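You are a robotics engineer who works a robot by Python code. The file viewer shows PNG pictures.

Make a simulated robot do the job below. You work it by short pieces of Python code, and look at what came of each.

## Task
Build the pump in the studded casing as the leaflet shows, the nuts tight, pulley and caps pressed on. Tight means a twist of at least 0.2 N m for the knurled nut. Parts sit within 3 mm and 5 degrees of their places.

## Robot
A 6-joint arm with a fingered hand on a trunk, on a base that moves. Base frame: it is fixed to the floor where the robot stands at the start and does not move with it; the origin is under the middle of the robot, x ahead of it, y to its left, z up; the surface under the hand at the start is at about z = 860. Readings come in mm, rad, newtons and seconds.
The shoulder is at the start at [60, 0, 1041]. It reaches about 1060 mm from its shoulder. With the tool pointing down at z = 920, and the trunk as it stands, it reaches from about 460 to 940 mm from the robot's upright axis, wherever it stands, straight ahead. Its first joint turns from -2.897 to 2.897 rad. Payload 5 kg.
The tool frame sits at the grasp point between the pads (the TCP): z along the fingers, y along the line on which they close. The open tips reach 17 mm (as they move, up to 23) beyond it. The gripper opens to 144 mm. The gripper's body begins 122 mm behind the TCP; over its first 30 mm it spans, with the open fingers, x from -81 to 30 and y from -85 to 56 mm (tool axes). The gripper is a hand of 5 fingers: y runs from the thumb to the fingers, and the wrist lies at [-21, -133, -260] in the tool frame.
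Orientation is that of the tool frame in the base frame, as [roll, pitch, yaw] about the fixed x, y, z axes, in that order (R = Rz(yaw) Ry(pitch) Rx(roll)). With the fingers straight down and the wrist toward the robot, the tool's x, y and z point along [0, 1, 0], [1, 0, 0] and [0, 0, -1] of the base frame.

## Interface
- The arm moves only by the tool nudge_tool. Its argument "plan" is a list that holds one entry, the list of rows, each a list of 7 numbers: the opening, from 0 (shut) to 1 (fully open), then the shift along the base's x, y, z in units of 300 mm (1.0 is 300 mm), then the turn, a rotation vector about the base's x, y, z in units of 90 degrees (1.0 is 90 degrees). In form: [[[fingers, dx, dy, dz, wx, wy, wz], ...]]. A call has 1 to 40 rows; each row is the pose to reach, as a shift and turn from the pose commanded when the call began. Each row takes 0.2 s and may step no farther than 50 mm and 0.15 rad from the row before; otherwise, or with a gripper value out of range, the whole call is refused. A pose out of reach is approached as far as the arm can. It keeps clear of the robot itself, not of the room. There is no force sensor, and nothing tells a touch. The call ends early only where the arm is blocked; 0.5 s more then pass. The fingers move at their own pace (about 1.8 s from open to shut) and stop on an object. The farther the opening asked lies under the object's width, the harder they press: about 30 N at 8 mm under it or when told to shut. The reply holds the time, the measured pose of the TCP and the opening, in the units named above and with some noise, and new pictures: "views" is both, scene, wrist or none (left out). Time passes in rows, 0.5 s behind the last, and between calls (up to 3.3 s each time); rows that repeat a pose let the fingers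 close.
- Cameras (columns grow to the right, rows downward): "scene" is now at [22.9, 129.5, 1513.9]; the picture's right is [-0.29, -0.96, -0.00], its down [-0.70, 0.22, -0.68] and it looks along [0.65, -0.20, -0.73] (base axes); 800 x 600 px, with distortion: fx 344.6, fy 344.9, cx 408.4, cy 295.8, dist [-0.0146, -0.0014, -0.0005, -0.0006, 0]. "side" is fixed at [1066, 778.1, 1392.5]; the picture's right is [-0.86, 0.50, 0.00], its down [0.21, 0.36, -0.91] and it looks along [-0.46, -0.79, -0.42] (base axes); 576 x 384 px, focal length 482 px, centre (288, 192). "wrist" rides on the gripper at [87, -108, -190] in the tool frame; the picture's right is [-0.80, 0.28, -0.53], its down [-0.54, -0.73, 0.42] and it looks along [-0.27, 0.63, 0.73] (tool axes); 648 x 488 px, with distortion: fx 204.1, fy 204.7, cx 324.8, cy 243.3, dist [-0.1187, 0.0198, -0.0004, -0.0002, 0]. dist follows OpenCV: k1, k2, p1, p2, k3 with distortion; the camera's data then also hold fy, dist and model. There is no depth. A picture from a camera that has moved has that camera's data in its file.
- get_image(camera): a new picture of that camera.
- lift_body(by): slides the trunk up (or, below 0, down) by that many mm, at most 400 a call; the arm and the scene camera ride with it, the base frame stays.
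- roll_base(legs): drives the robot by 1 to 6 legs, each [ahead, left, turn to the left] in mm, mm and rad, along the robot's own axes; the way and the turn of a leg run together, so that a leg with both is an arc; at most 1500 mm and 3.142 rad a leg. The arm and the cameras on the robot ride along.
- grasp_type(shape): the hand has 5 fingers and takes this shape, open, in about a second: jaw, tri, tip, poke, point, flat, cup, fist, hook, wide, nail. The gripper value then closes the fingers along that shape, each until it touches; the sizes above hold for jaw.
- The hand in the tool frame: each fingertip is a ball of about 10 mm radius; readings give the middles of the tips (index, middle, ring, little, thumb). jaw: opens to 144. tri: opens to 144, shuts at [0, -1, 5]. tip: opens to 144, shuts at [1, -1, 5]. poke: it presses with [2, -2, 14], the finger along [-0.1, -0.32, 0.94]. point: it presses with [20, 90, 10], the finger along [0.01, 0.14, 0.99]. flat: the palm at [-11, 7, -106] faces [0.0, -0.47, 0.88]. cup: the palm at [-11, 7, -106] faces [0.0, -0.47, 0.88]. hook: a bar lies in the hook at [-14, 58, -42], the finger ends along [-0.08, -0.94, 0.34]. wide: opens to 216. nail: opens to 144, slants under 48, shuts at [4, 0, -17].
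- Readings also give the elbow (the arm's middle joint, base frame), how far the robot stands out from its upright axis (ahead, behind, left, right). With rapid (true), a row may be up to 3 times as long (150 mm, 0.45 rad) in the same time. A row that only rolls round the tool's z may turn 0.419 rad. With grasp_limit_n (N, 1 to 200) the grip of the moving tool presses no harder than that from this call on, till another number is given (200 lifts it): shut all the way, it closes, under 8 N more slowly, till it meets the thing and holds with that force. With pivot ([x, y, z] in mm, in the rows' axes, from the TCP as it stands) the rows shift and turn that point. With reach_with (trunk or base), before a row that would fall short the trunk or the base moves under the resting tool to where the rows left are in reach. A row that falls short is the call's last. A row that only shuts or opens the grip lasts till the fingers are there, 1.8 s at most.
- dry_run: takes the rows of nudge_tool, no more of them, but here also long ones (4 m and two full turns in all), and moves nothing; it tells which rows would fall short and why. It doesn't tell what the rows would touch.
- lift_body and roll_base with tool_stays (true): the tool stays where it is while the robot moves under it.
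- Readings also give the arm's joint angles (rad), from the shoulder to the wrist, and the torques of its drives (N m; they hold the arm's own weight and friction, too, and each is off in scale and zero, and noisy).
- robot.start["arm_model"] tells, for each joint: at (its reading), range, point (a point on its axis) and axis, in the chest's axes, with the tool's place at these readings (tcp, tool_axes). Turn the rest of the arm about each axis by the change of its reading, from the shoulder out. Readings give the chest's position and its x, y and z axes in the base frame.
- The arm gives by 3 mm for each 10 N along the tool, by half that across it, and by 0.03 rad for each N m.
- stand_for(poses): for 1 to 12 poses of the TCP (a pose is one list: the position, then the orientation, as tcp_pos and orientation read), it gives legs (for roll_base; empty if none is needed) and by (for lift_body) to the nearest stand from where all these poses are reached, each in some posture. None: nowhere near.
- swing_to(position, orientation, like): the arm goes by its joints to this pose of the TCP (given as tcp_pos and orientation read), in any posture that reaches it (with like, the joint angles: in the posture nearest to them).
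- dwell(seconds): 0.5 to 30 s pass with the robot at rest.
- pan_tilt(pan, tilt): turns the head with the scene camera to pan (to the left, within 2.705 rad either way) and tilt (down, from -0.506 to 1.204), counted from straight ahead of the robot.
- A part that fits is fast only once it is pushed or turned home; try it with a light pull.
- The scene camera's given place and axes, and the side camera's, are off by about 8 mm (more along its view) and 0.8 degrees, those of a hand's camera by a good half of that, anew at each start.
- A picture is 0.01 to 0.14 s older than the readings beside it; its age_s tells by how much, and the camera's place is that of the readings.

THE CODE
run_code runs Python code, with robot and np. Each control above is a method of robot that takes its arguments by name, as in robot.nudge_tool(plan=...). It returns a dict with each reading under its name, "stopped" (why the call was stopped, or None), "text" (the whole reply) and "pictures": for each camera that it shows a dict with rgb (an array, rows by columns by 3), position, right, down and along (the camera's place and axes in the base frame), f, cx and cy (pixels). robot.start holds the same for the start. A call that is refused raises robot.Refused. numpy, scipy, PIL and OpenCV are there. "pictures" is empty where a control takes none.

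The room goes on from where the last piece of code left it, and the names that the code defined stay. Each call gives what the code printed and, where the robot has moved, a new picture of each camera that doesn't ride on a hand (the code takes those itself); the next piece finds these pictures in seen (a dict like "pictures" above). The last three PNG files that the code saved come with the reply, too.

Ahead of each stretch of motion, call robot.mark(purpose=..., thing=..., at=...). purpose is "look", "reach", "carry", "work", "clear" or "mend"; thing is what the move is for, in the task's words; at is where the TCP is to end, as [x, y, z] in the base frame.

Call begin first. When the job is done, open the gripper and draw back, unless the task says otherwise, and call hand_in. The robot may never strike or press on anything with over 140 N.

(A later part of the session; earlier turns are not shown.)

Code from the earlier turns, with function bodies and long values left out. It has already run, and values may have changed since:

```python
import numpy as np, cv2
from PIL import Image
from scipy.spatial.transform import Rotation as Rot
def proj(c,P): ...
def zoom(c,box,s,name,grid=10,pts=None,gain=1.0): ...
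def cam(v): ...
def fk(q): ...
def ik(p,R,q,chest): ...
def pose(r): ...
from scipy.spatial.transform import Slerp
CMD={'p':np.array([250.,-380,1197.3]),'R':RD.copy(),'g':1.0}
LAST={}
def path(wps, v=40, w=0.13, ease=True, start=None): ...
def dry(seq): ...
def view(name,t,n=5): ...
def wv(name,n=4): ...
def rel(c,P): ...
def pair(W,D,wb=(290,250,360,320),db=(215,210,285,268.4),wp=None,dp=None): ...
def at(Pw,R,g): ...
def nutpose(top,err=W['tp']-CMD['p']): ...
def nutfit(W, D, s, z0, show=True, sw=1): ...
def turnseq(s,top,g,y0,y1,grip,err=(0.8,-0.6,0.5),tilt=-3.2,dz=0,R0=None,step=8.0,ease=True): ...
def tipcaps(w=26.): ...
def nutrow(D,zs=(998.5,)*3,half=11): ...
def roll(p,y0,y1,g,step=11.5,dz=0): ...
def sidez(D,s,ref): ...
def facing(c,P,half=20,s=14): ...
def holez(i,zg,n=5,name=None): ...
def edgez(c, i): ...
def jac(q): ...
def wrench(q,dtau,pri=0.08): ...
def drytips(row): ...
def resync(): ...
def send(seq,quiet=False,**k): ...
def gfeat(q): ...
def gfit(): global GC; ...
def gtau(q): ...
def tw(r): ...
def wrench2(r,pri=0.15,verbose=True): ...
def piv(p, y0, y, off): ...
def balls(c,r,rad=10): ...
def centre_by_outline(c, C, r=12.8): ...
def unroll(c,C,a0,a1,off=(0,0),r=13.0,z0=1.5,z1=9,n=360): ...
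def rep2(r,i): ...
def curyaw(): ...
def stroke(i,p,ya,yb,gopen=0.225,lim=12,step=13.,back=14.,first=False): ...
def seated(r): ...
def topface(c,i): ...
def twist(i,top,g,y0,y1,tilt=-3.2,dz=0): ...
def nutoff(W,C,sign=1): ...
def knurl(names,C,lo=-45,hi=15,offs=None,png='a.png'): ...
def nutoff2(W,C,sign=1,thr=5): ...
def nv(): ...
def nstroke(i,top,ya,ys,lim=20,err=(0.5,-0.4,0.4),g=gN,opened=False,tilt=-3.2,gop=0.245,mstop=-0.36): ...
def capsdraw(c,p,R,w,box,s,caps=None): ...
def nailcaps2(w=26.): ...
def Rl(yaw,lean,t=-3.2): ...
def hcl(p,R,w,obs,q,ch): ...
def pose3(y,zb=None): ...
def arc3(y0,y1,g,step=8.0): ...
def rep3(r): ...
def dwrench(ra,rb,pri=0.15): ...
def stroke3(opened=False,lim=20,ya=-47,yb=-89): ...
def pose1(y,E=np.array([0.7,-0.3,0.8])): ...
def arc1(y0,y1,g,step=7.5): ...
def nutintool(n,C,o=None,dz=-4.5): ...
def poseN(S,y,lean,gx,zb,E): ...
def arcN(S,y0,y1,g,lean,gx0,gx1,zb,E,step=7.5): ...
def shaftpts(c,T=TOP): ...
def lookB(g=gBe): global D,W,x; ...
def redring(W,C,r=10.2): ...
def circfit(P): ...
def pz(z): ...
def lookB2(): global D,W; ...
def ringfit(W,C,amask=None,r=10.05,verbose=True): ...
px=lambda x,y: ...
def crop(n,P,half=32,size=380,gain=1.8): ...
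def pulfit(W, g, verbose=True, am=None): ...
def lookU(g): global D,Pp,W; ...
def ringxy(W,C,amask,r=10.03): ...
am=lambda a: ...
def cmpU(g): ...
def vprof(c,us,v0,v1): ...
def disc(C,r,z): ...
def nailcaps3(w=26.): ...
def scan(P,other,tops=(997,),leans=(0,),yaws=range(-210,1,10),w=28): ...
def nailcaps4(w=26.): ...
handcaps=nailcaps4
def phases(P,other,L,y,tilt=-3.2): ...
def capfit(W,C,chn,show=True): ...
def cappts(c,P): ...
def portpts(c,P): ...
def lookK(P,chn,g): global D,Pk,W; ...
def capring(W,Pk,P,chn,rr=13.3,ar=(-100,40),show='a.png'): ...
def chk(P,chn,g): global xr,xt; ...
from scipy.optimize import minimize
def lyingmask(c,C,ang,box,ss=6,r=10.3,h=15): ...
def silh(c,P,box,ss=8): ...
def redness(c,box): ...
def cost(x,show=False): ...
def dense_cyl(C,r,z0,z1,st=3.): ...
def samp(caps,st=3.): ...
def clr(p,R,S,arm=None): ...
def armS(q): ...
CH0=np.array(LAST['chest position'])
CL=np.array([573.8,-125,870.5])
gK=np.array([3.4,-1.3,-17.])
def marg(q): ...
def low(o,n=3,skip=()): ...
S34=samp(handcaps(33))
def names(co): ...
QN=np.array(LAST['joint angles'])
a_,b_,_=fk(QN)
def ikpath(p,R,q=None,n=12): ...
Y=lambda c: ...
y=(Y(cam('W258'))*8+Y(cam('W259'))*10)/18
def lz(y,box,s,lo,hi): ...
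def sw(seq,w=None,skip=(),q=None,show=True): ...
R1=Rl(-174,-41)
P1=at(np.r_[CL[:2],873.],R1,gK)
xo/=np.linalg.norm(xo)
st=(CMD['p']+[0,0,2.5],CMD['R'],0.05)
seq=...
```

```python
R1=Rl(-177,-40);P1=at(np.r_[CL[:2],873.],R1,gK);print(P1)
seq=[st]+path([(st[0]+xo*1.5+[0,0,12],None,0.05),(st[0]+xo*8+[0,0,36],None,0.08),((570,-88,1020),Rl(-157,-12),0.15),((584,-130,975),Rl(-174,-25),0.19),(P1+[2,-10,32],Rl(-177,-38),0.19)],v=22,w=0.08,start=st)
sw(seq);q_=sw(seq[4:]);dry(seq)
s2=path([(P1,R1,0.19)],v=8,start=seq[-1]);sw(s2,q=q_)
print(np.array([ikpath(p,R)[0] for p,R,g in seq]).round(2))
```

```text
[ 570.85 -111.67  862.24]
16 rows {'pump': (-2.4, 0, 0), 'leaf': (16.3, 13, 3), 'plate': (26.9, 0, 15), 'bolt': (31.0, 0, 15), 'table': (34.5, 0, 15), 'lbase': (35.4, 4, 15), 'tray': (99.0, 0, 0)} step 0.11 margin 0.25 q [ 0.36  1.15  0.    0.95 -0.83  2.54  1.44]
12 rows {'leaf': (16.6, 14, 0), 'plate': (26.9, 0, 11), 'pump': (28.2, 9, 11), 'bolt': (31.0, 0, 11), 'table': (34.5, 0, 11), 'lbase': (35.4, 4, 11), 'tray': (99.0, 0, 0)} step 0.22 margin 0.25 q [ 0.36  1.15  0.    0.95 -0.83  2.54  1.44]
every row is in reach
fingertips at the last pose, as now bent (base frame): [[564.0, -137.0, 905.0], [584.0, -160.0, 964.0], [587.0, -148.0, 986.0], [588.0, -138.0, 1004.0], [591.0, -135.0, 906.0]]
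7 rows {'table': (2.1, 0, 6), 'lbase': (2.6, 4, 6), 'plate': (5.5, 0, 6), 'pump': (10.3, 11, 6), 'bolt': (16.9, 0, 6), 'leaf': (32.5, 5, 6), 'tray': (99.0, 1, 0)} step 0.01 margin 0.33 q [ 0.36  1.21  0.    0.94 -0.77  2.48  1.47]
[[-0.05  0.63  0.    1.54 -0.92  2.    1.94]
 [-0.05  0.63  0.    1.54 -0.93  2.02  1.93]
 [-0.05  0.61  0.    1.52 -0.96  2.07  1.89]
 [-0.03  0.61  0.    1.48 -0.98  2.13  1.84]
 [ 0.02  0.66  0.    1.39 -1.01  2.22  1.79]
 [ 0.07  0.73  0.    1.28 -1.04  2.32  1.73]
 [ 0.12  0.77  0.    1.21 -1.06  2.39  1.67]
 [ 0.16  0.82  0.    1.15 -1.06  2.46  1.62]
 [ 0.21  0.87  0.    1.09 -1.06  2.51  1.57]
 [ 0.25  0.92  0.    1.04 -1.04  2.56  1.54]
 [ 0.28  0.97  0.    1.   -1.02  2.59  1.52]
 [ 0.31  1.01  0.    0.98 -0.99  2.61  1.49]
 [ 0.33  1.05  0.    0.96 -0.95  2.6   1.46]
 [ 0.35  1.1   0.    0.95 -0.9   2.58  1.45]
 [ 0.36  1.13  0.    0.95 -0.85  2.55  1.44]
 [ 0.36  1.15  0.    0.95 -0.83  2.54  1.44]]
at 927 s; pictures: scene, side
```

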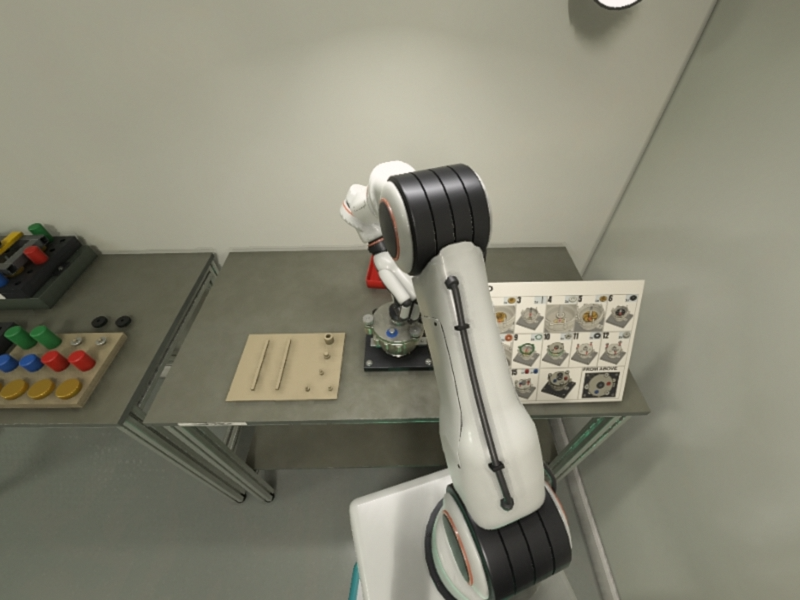

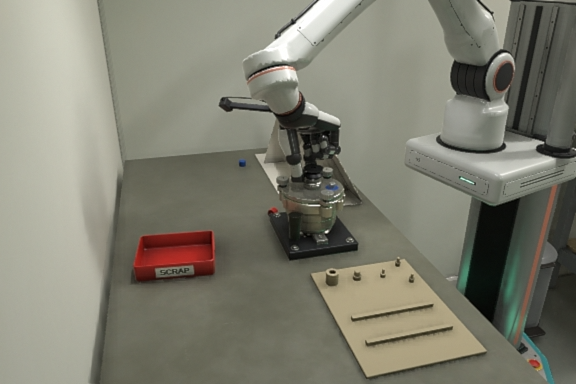

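```python
robot.mark(purpose='mend',thing='red cap that fell',at=[float(x) for x in P1])
p0=CMD['p'].copy();R0=CMD['R'].copy()
seq=[(p0+[0,0,2.5],R0,0.04),(p0+xo*.6+[0,0,7],R0,0.04),(p0+xo*1.5+[0,0,15],R0,0.04),(p0+xo*4+[0,0,27],R0,0.04)]
seq+=path([(p0+xo*14+[0,0,41],None,0.08),((570,-88,1020),Rl(-157,-12),0.15),((584,-130,975),Rl(-174,-25),0.19),(P1+[2,-10,32],Rl(-177,-38),0.19)],v=22,w=0.08,start=seq[-1])[1:]
sw(seq)
r=send(seq);wrench2(r)
n=nv();W=wv(n,8);D=view('D'+n[1:],'side',8)
A,B=lyingmask(W,CL,np.radians(33),None);u=proj(W,CL);print(u)
Image.fromarray(W['rgb']).resize((1296,976),Image.BICUBIC).save('a.png')
wb=(u[0]-35,u[1]-35,u[0]+35,u[1]+35)
Image.fromarray(pair(W,D,wb,(250,185,295,230),wp=proj(W,np.vstack([A,B])),dp=proj(D,np.vstack([A,B])[::2]))).save('b.png')
Image.fromarray(pair(W,D,wb,(250,185,295,230))).save('c.png')
```

```text
17 rows {'pump': (-2.7, 0, 0), 'leaf': (16.2, 14, 5), 'plate': (26.9, 0, 16), 'bolt': (31.0, 0, 16), 'table': (34.5, 0, 16), 'lbase': (35.4, 4, 16), 'tray': (99.0, 0, 0)} step 0.09 margin 0.25 q [ 0.36  1.15  0.    0.95 -0.83  2.54  1.44]
t 931.3 stop None tcp [ 572.6 -121.4  894.4] err [-0.25  0.27  0.16] rot err(deg) [-0.19  0.07  0.03] gap 27.5
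  tips [[3.1, 24.7, -16.5], [-12.4, -4.5, -66.7], [-35.0, -10.3, -79.0], [-51.5, -10.4, -88.4], [3.1, -24.5, -17.6]]
  q [0.36, 1.147, 0.0, 0.953, -0.833, 2.538, 1.45] tau [0.01, -33.51, -0.1, -11.54, 0.52, 1.94, 0.14] chest [2.1, 0.9, 1171.8]
   F [ 1.6  1.7 -0.7] M [ 0.1  -0.29 -0.02] Mz -0.02 +- 0.08 chi 6.4
W260 tool [ 573.16 -121.72  894.1 ] err [ 0.31 -0.06 -0.14] rot [-0.21  0.09  0.02] cam-reading [ 1.12 -0.65 -0.61]
[305.44 285.21]
at 931 s; pictures: scene, side, a.png, b.png, c.png
```

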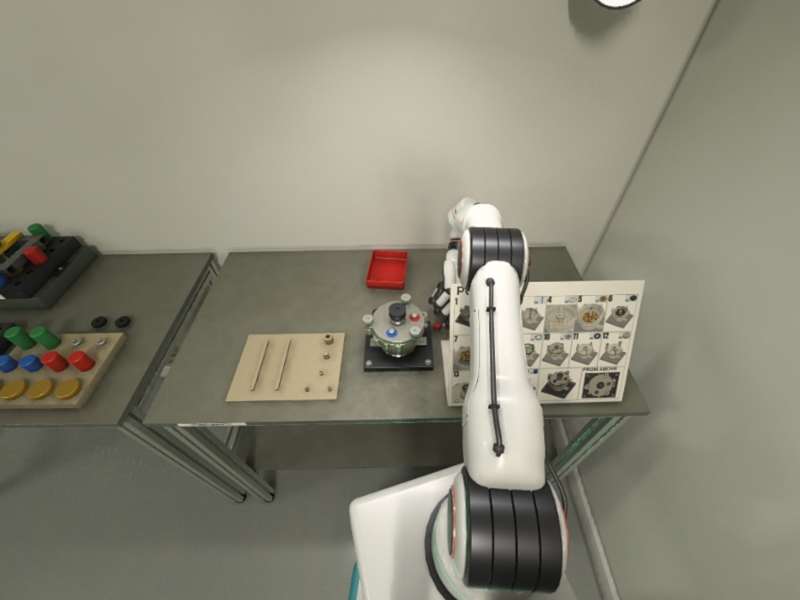

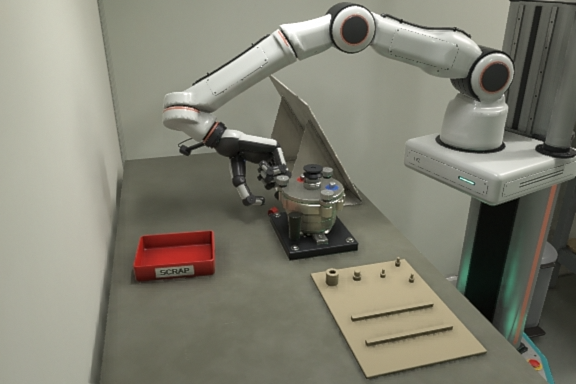

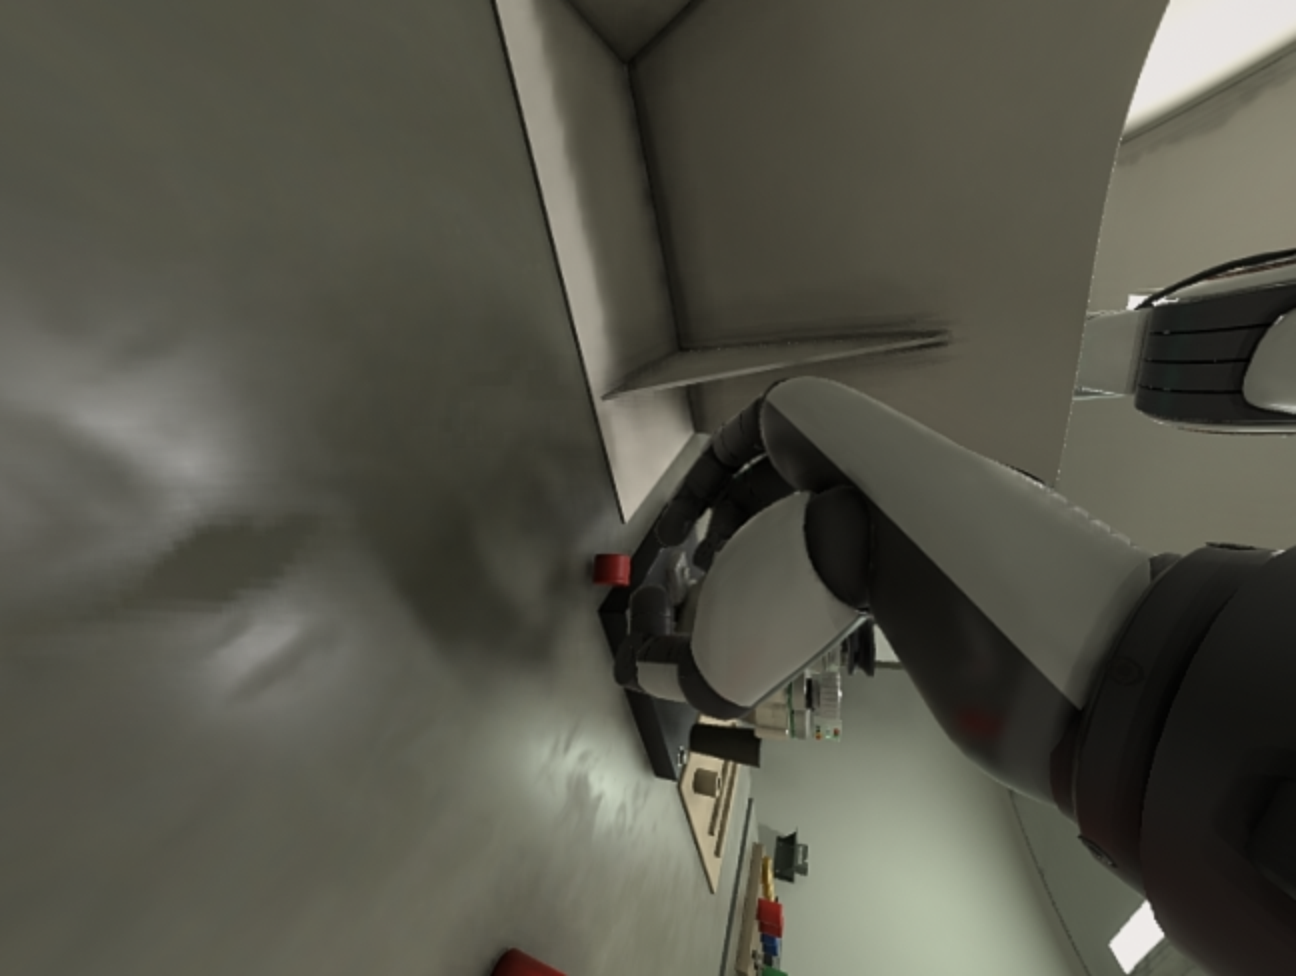

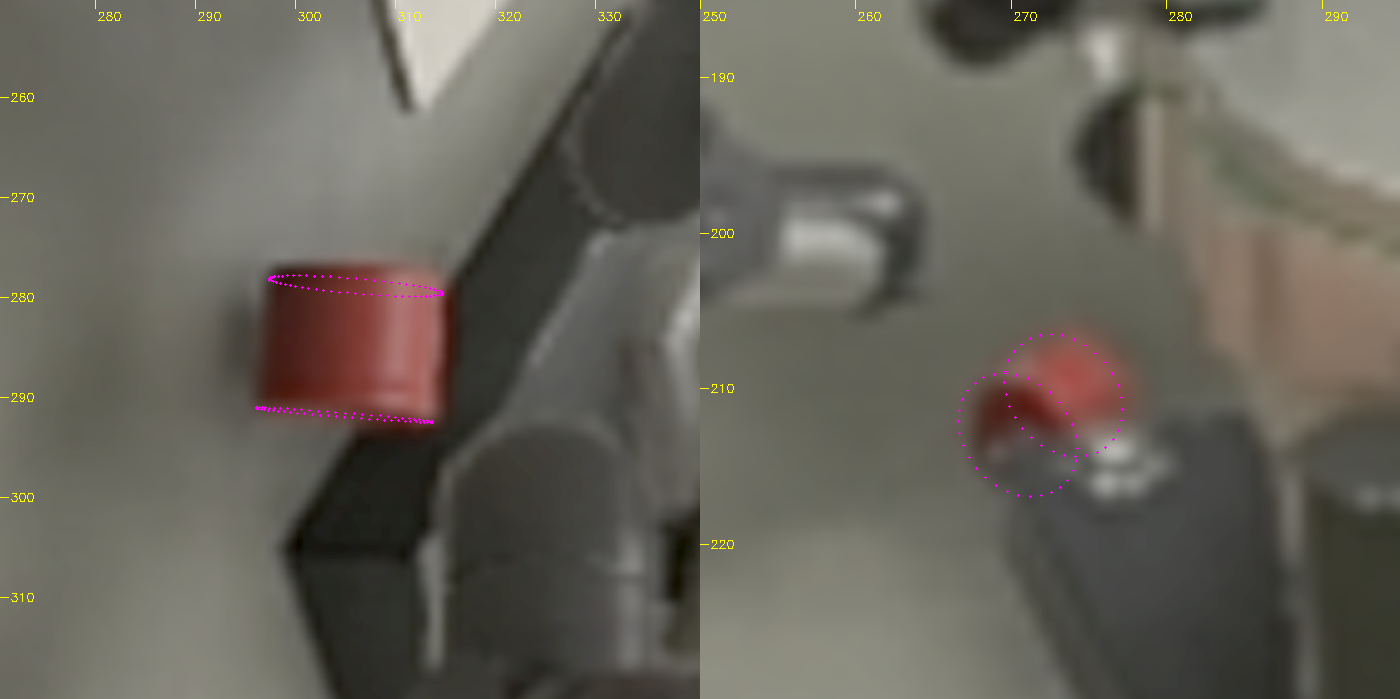

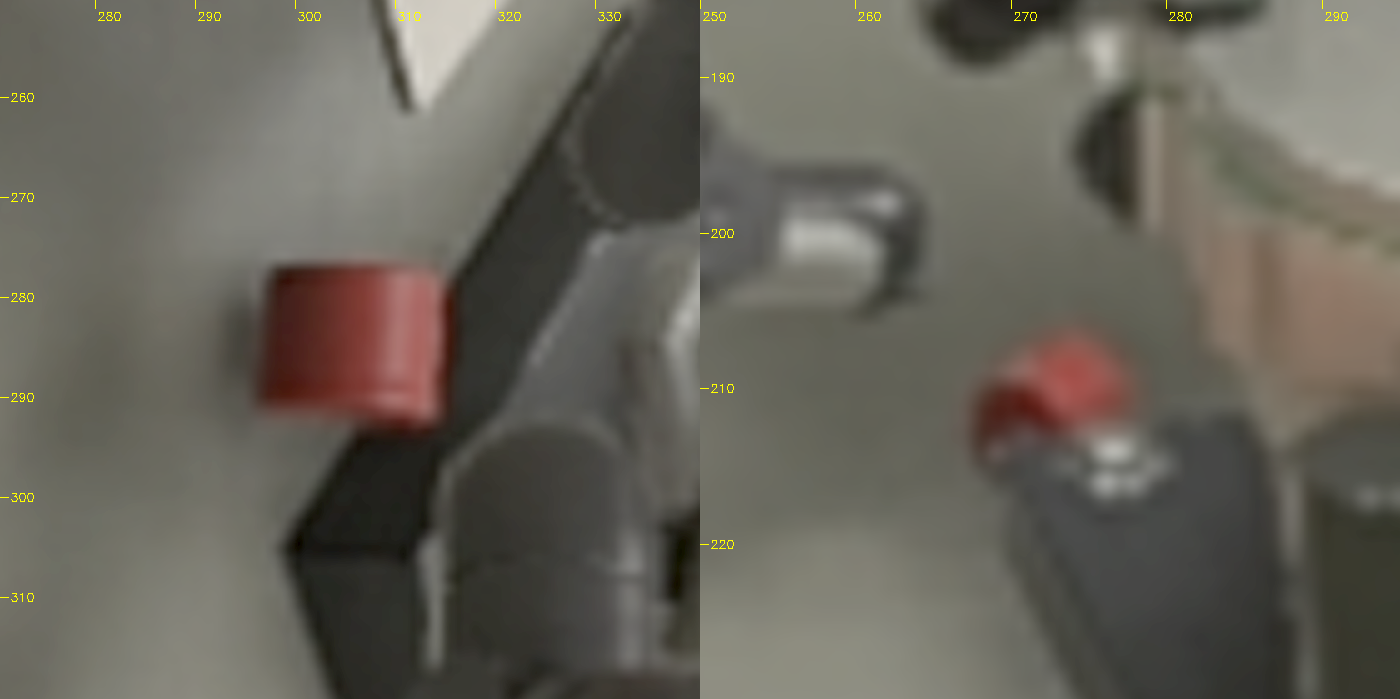

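```python
S=view('S260','scene',10);u=proj(S,CL);zoom(S,(u[0]-14,u[1]-14,u[0]+14,u[1]+14),30,'a.png',gain=1.5,grid=5)
CL=np.array([573.6,-125.2,870.6]);gM=np.array([3.1,0,-17.])
P1=at(np.r_[CL[:2],873.2],R1,gM)
seq=path([(P1+[0.5,-2,12],R1,0.19),(P1,R1,0.19)],v=7)
sw(seq)
r=send(seq);wrench2(r)
def lookL(C,ang,half=35,h=16):
    global W,D
    n=nv();W=wv(n,6);D=view('D'+n[1:],'side',6)
    A,B=lyingmask(W,C,np.radians(ang),None,h=h);u=proj(W,C);v=proj(D,C)
    wb=(u[0]-half,u[1]-half,u[0]+half,u[1]+half);db=(v[0]-22,v[1]-22,v[0]+22,v[1]+22)
    Image.fromarray(pair(W,D,wb,db,wp=proj(W,np.vstack([A,B])),dp=proj(D,np.vstack([A,B])[::2]))).save('b.png')
    Image.fromarray(pair(W,D,wb,db)).save('c.png');print('cap in tool',rel(W,C).round(1))
lookL(CL,33)
```

```text
7 rows {'table': (2.0, 0, 6), 'lbase': (2.9, 4, 6), 'plate': (6.1, 0, 6), 'pump': (10.9, 11, 6), 'bolt': (17.6, 0, 5), 'leaf': (33.2, 5, 6), 'tray': (99.0, 1, 0)} step 0.01 margin 0.32 q [ 0.36  1.22  0.    0.93 -0.77  2.49  1.46]
t 933.1 stop None tcp [ 572.4 -111.8  863.8] err [0.44 0.18 1.61] rot err(deg) [-0.28 -0.29  0.08] gap 27.5
  tips [[3.1, 24.7, -16.5], [-12.4, -4.5, -66.7], [-35.0, -10.3, -79.0], [-51.5, -10.4, -88.4], [3.1, -24.5, -17.6]]
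  q [0.358, 1.203, 0.0, 0.939, -0.764, 2.477, 1.475] tau [-0.36, -33.93, 0.09, -10.96, 0.58, 1.94, 0.16] chest [2.1, 0.8, 1171.7]
   F [ 1.6  1.8 -0.9] M [ 0.09 -0.31  0.02] Mz 0.02 +- 0.09 chi 4.8
W261 tool [ 573.34 -112.76  863.8 ] err [ 1.39 -0.78  1.61] rot [-0.29 -0.22  0.15] cam-reading [ 1.89 -1.92  0.01]
cap in tool [  5.2   1.1 -13.1]
at 933 s; pictures: scene, side, a.png, b.png, c.png
```

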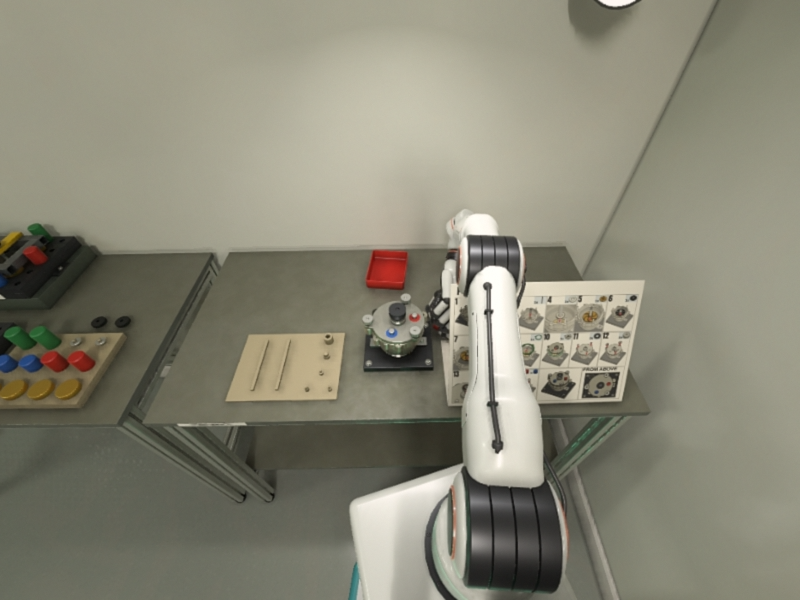

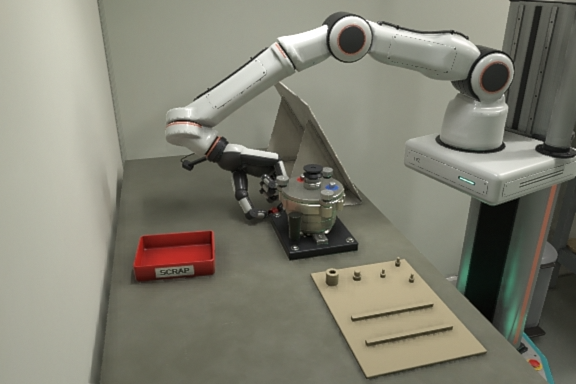

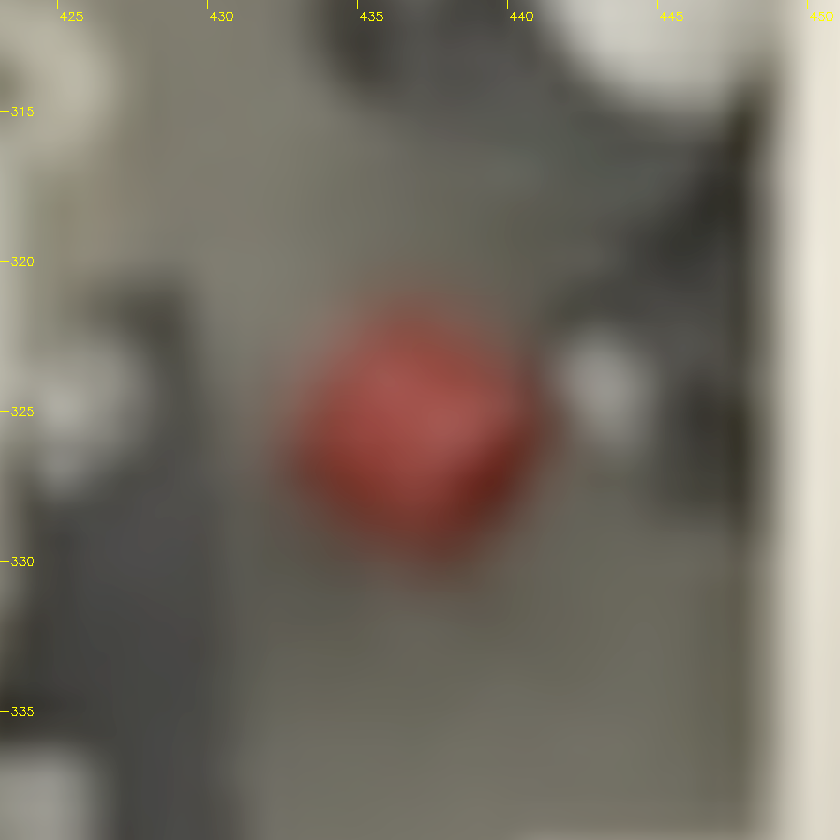

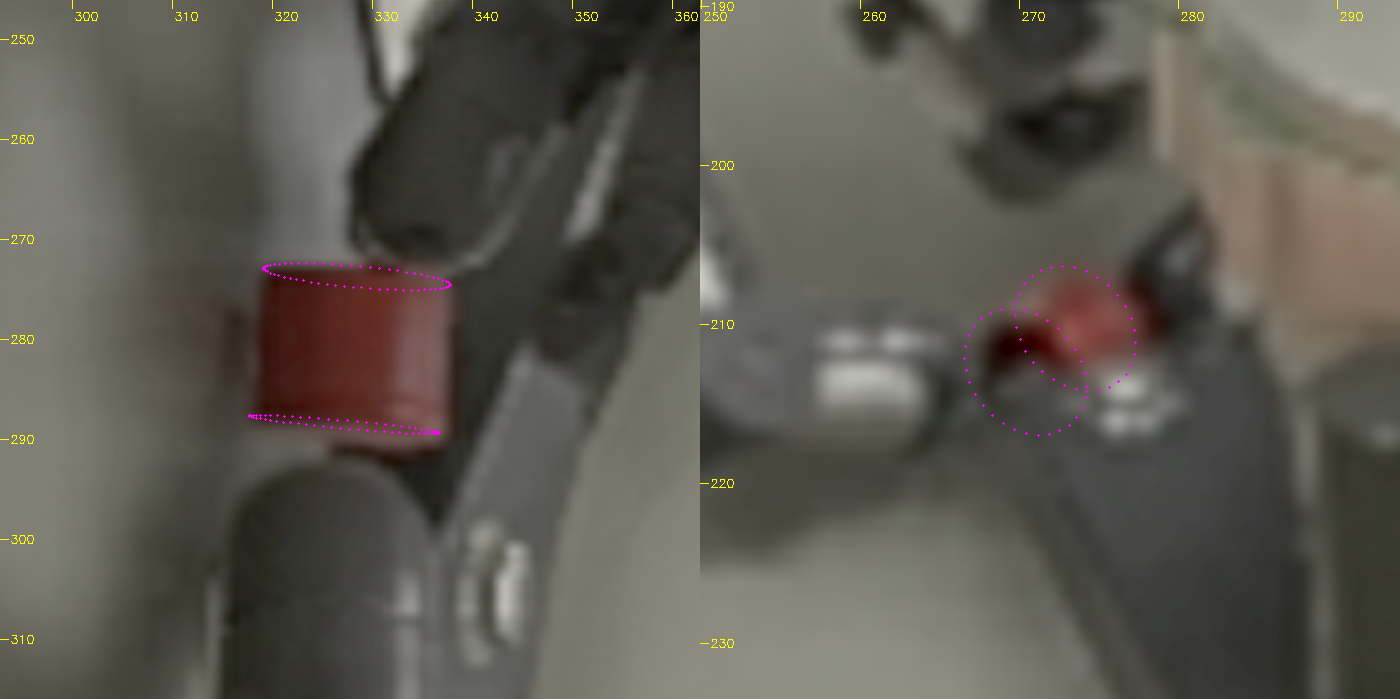

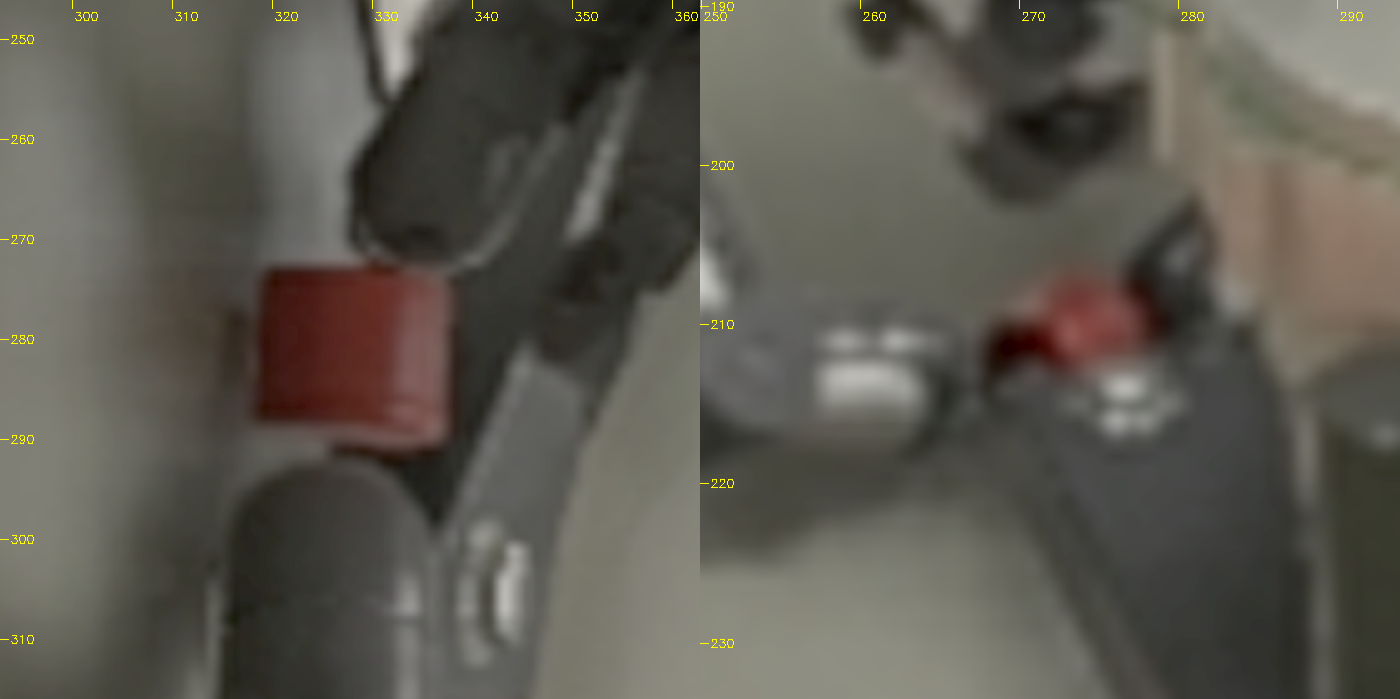

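```python
p=CMD['p']+[-1.0,0.2,-2.2]
r=send([(p,R1,0.19),(p,R1,0.19),(p,R1,0.08),(p,R1,0.04),(p,R1,0.04)],grasp_limit_n=4);wrench2(r)
r=send([(p+[0,-0.5,2],R1,0.04),(p+[0.5,-3,5],R1,0.04),(p+[1.5,-7,7],R1,0.04)]);wrench2(r)
pr,Rr=pose(r);lookL(pr+Rr@np.array([4,-1.,-15]),25)
```

```text
t 935.1 stop None tcp [ 572.2 -112.4  861.2] err [ 1.24 -0.62  1.21] rot err(deg) [-0.4  -0.21  0.04] gap 11.7
  tips [[4.3, 14.9, -16.6], [-12.7, -5.3, -71.9], [-34.9, -9.8, -83.2], [-51.3, -11.7, -93.0], [3.3, -17.8, -18.1]]
  q [0.358, 1.204, 0.0, 0.942, -0.757, 2.466, 1.482] tau [-0.37, -31.97, 0.15, -11.16, 0.42, 1.78, 0.11] chest [1.9, 0.9, 1171.7]
   F [ 1.7  2.1 -3. ] M [ 0.11 -0.32  0.08] Mz 0.08 +- 0.09 chi 7.4
t 936.2 stop None tcp [ 572.8 -119.5  868.5] err [ 0.34 -0.72  1.51] rot err(deg) [-0.34 -0.29  0.08] gap 10.9
  tips [[4.3, 14.9, -16.6], [-12.1, -4.8, -76.2], [-35.3, -7.6, -87.0], [-52.4, -9.5, -94.7], [3.3, -17.8, -18.1]]
  q [0.367, 1.204, 0.0, 0.922, -0.794, 2.506, 1.445] tau [-0.71, -32.71, 0.31, -11.03, 0.48, 1.99, 0.18] chest [2.1, 0.8, 1171.7]
   F [ 1.4  2.4 -2. ] M [ 0.09 -0.23  0.02] Mz 0.02 +- 0.09 chi 6.2
W262 tool [ 572.94 -119.98  868.28] err [ 0.48 -1.19  1.29] rot [-0.3  -0.24  0.08] cam-reading [ 0.27 -0.95 -0.45]
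cap in tool [  3.5  -0.9 -14.9]
at 936 s; pictures: scene, side, b.png, c.png
```

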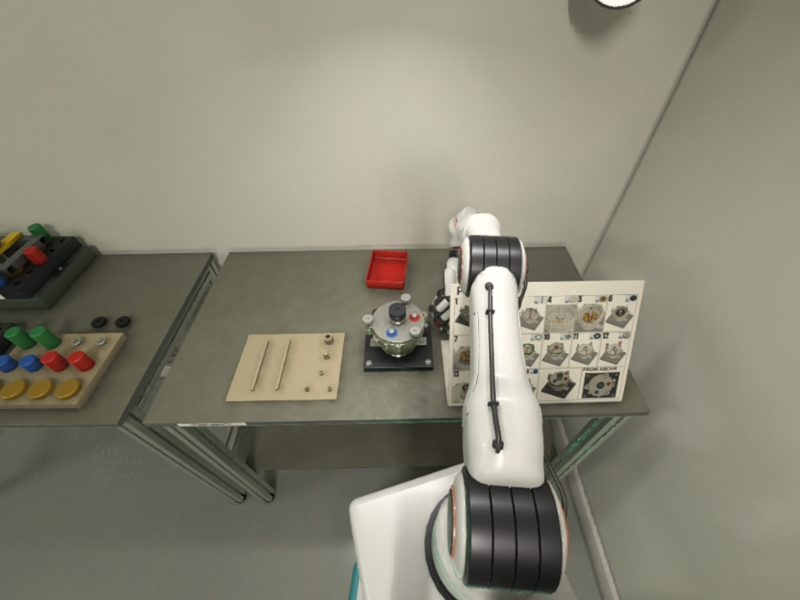

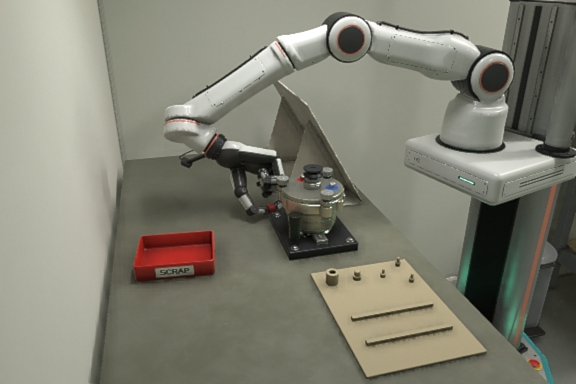

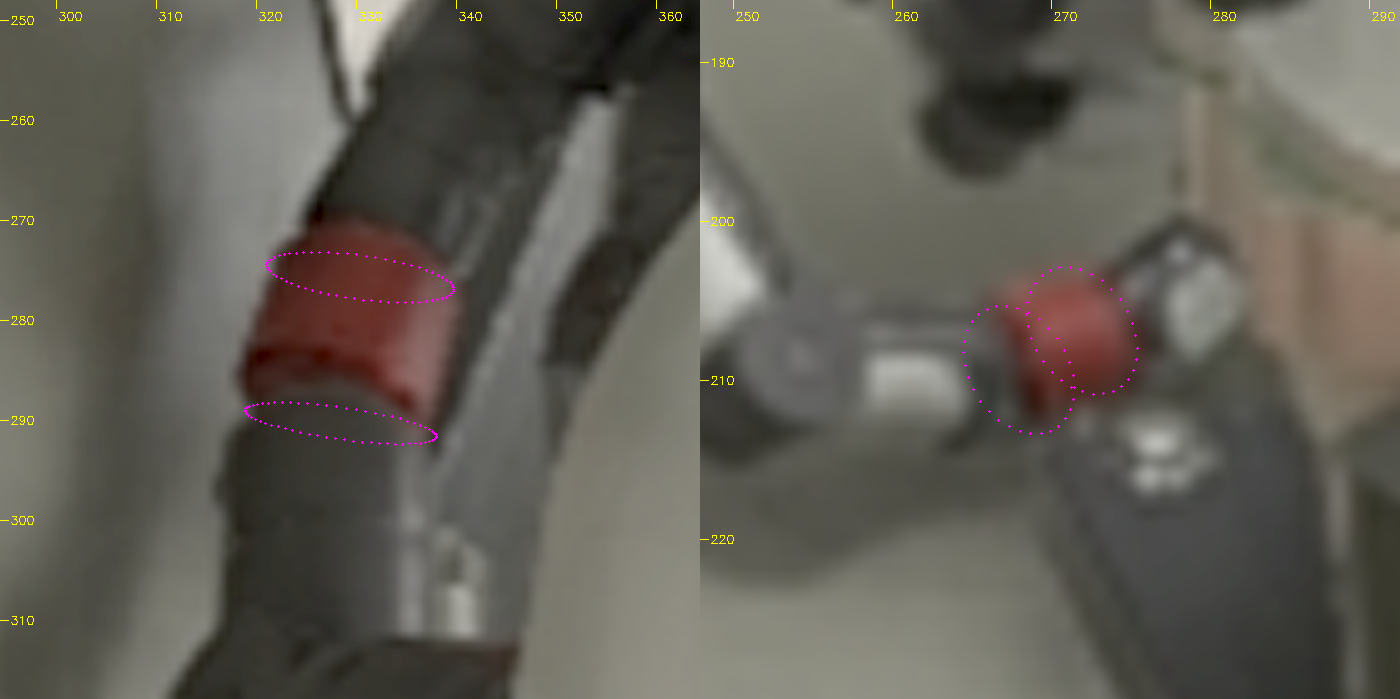

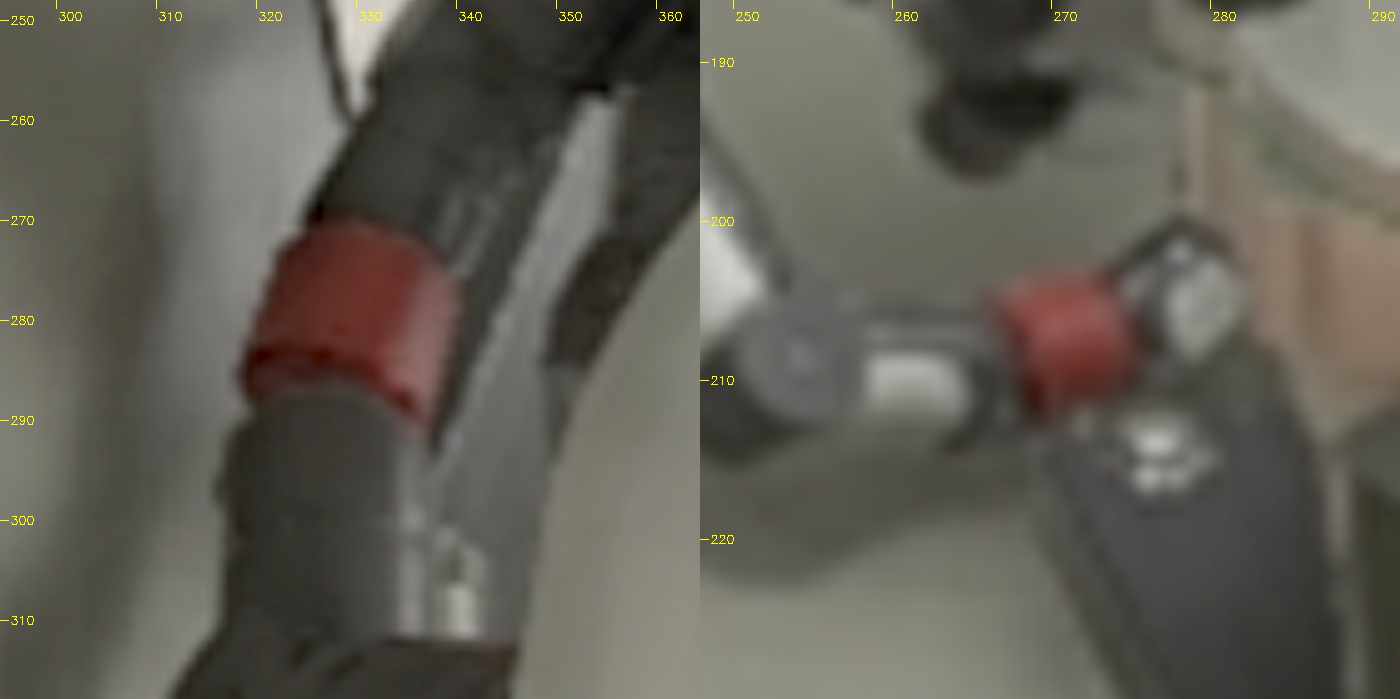

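```python
gC=np.array([3.5,-1.,-15.5]);R2=Rl(-145,-8);C2=np.array([635,-195,871.6])
P2=at(C2,R2,gC);print(P2)
Ra=Rl(-175,-33);Rb=Rl(-160,-16)
seq=path([(at((585,-150,886),Ra,gC),Ra,0.04),(at((615,-182,888),Rb,gC),Rb,0.04),(P2+[0,0,7],R2,0.04)],v=14,w=0.07)
seq+=[(P2+[0,0,3],R2,0.04),(P2+[0,0,0.5],R2,0.04)]
sw(seq,w=13)
robot.mark(purpose='mend',thing='red cap that fell',at=[float(x) for x in P2])
r=send(seq);wrench2(r)
pr,Rr=pose(r);lookL(pr+Rr@gC,35)
```

```text
[ 630.25 -191.47  856.82]
16 rows {'table': (2.6, 3, 15), 'lbase': (15.2, 4, 0), 'plate': (16.7, 0, 0), 'pump': (20.3, 11, 0), 'bolt': (26.1, 0, 0), 'leaf': (34.2, 5, 0), 'tray': (93.7, 2, 15)} step 0.07 margin 0.34 q [ 0.17  1.13  0.    0.98 -1.05  2.01  1.74]
t 939.9 stop None tcp [ 630.6 -191.5  857.7] err [ 0.35 -0.03  0.38] rot err(deg) [ 0.11 -0.22  0.19] gap 10.9
  tips [[4.3, 14.9, -16.6], [-12.1, -4.8, -76.2], [-35.3, -7.6, -87.0], [-52.4, -9.5, -94.7], [3.3, -17.8, -18.1]]
  q [0.169, 1.117, 0.0, 0.995, -1.049, 1.998, 1.744] tau [-0.51, -34.16, 0.26, -12.13, -1.21, 0.78, 0.09] chest [2.2, 1.1, 1171.8]
   F [ 0.5  0.5 -0.9] M [ 0.04 -0.04 -0.02] Mz -0.02 +- 0.06 chi 0.9
W263 tool [ 630.97 -191.83  857.51] err [ 0.72 -0.36  0.19] rot [ 0.09 -0.2   0.14] cam-reading [ 0.74 -0.66 -0.39]
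cap in tool [  3.   -0.9 -15.6]
at 940 s; pictures: scene, side, b.png, c.png
```

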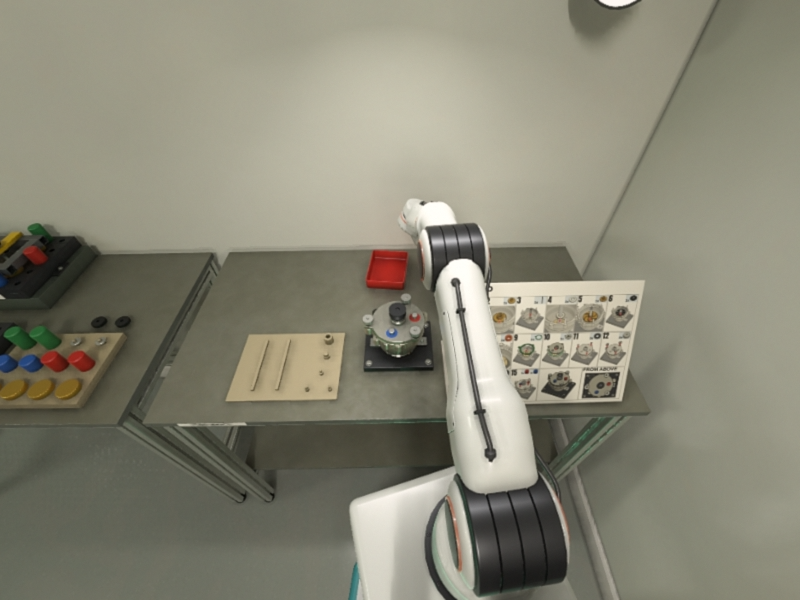

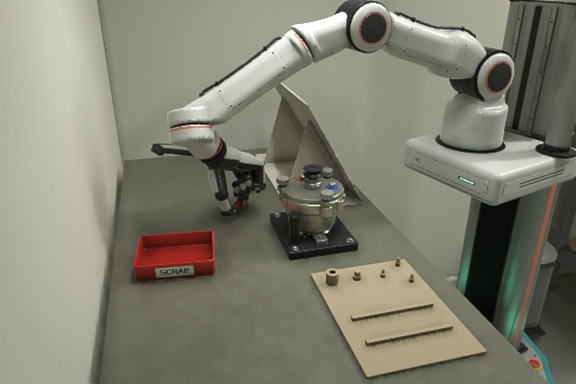

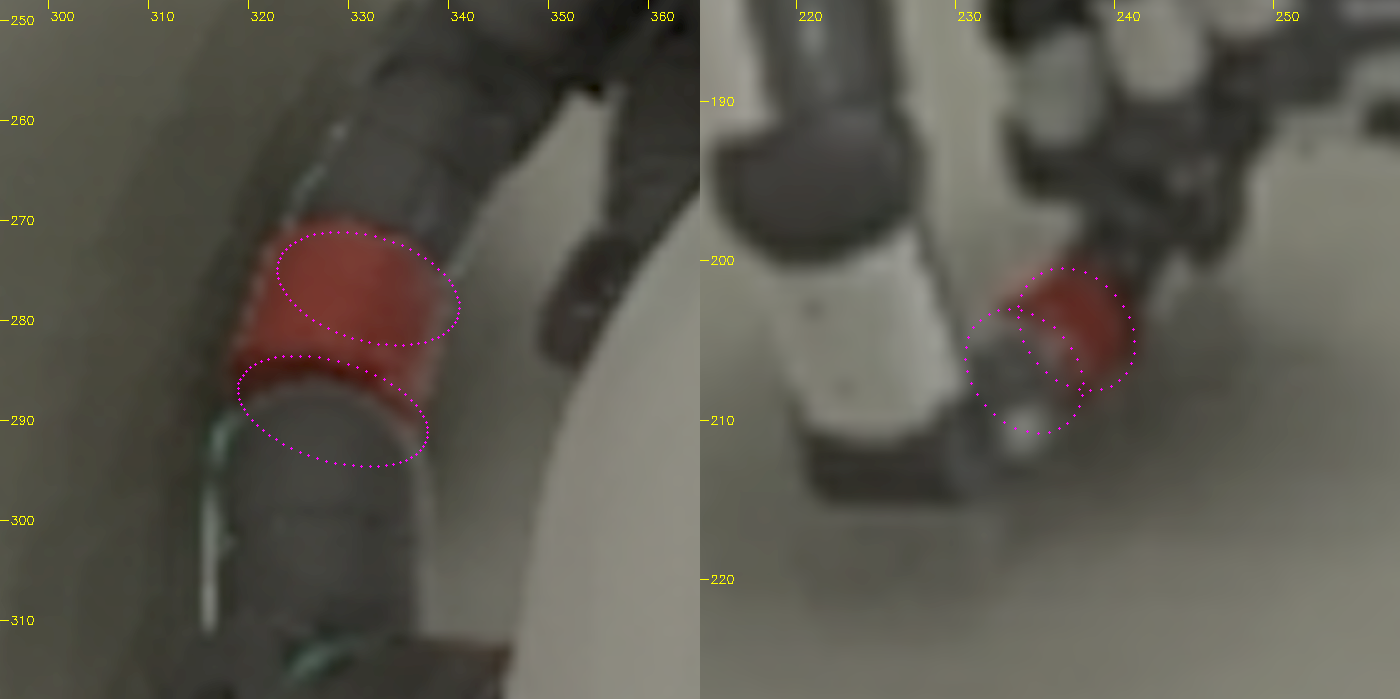

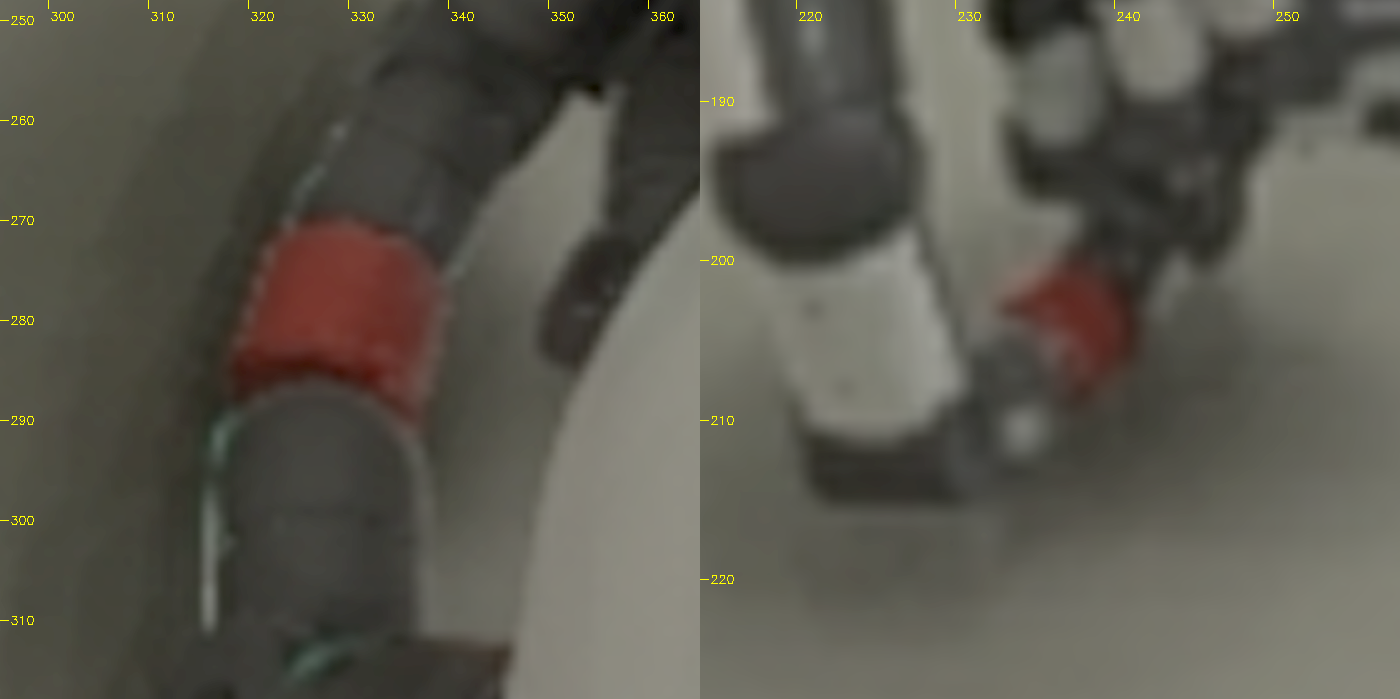

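```python
p=CMD['p']+[0,0,-2.0]
r=send([(p,R2,0.04),(p,R2,0.04),(p,R2,0.13),(p,R2,0.2),(p+[0,0,2],R2,0.28),(p+[0,0,4.5],R2,0.28)]);wrench2(r)
C2=np.array([635.3,-195.3,870.6]);lookL(C2,35)
def fitlying(W,C,ang,half=16):
    u=proj(W,C);box=tuple(int(round(v)) for v in (u[0]-half,u[1]-half,u[0]+half,u[1]+half))
    im=W['rgb'][box[1]:box[3],box[0]:box[2]].astype(float);y=im@np.array([.299,.587,.114])
    red=np.clip(((im[...,0]-im[...,1])/(im[...,0]+im[...,1]+20)),0,1);red=np.clip(red/np.percentile(red,85),0,1)
    def cost(x):
        A,B=lyingmask(W,np.array([x[0],x[1],870.6]),x[2],box,r=10.3,h=16)
        return ((cv2.GaussianBlur(silh(W,np.vstack([A,B]),box),(0,0),0.9)-red)**2).sum()
    x0=np.r_[C[:2],np.radians(ang)]
    s=minimize(cost,x0,method='Nelder-Mead',options=dict(initial_simplex=x0+np.vstack([np.zeros(3),np.diag([1,1,.15])])))
    print('fit',s.x[:2].round(2),np.degrees(s.x[2]).round(1),round(s.fun,1));return np.r_[s.x[:2],870.6],np.degrees(s.x[2])
C2,a2=fitlying(W,C2,35)
A,B=lyingmask(W,C2,np.radians(a2),None,h=16);u=proj(W,C2)
zoom(W,(u[0]-20,u[1]-20,u[0]+20,u[1]+20),22,'a.png',gain=1.6,pts=proj(W,np.vstack([A,B])));print(rel(W,C2))
```

```text
t 942.4 stop None tcp [ 630.2 -191.7  860.6] err [-0.05 -0.23  0.78] rot err(deg) [ 0.15 -0.47  0.16] gap 36.5
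  tips [[2.1, 30.0, -15.7], [-12.4, -4.8, -66.8], [-35.0, -10.5, -78.6], [-51.6, -10.3, -88.2], [4.0, -30.7, -18.4]]
  q [0.169, 1.112, 0.0, 0.997, -1.049, 2.0, 1.744] tau [-0.57, -33.27, -0.02, -12.81, -1.42, 0.98, 0.0] chest [2.2, 1.2, 1171.7]
   F [-0.1  0.6 -0.2] M [-0.    0.04  0.06] Mz 0.06 +- 0.06 chi 4.5
W264 tool [ 631.47 -192.42  861.11] err [ 1.21 -0.95  1.29] rot [ 0.11 -0.36  0.16] cam-reading [ 2.53 -1.44  1.01]
cap in tool [  3.2  -1.  -10.1]
fit [ 635.89 -197.87] 34.0 5.1
[  5.64   0.05 -10.38]
at 942 s; pictures: scene, side, b.png, c.png, a.png
```

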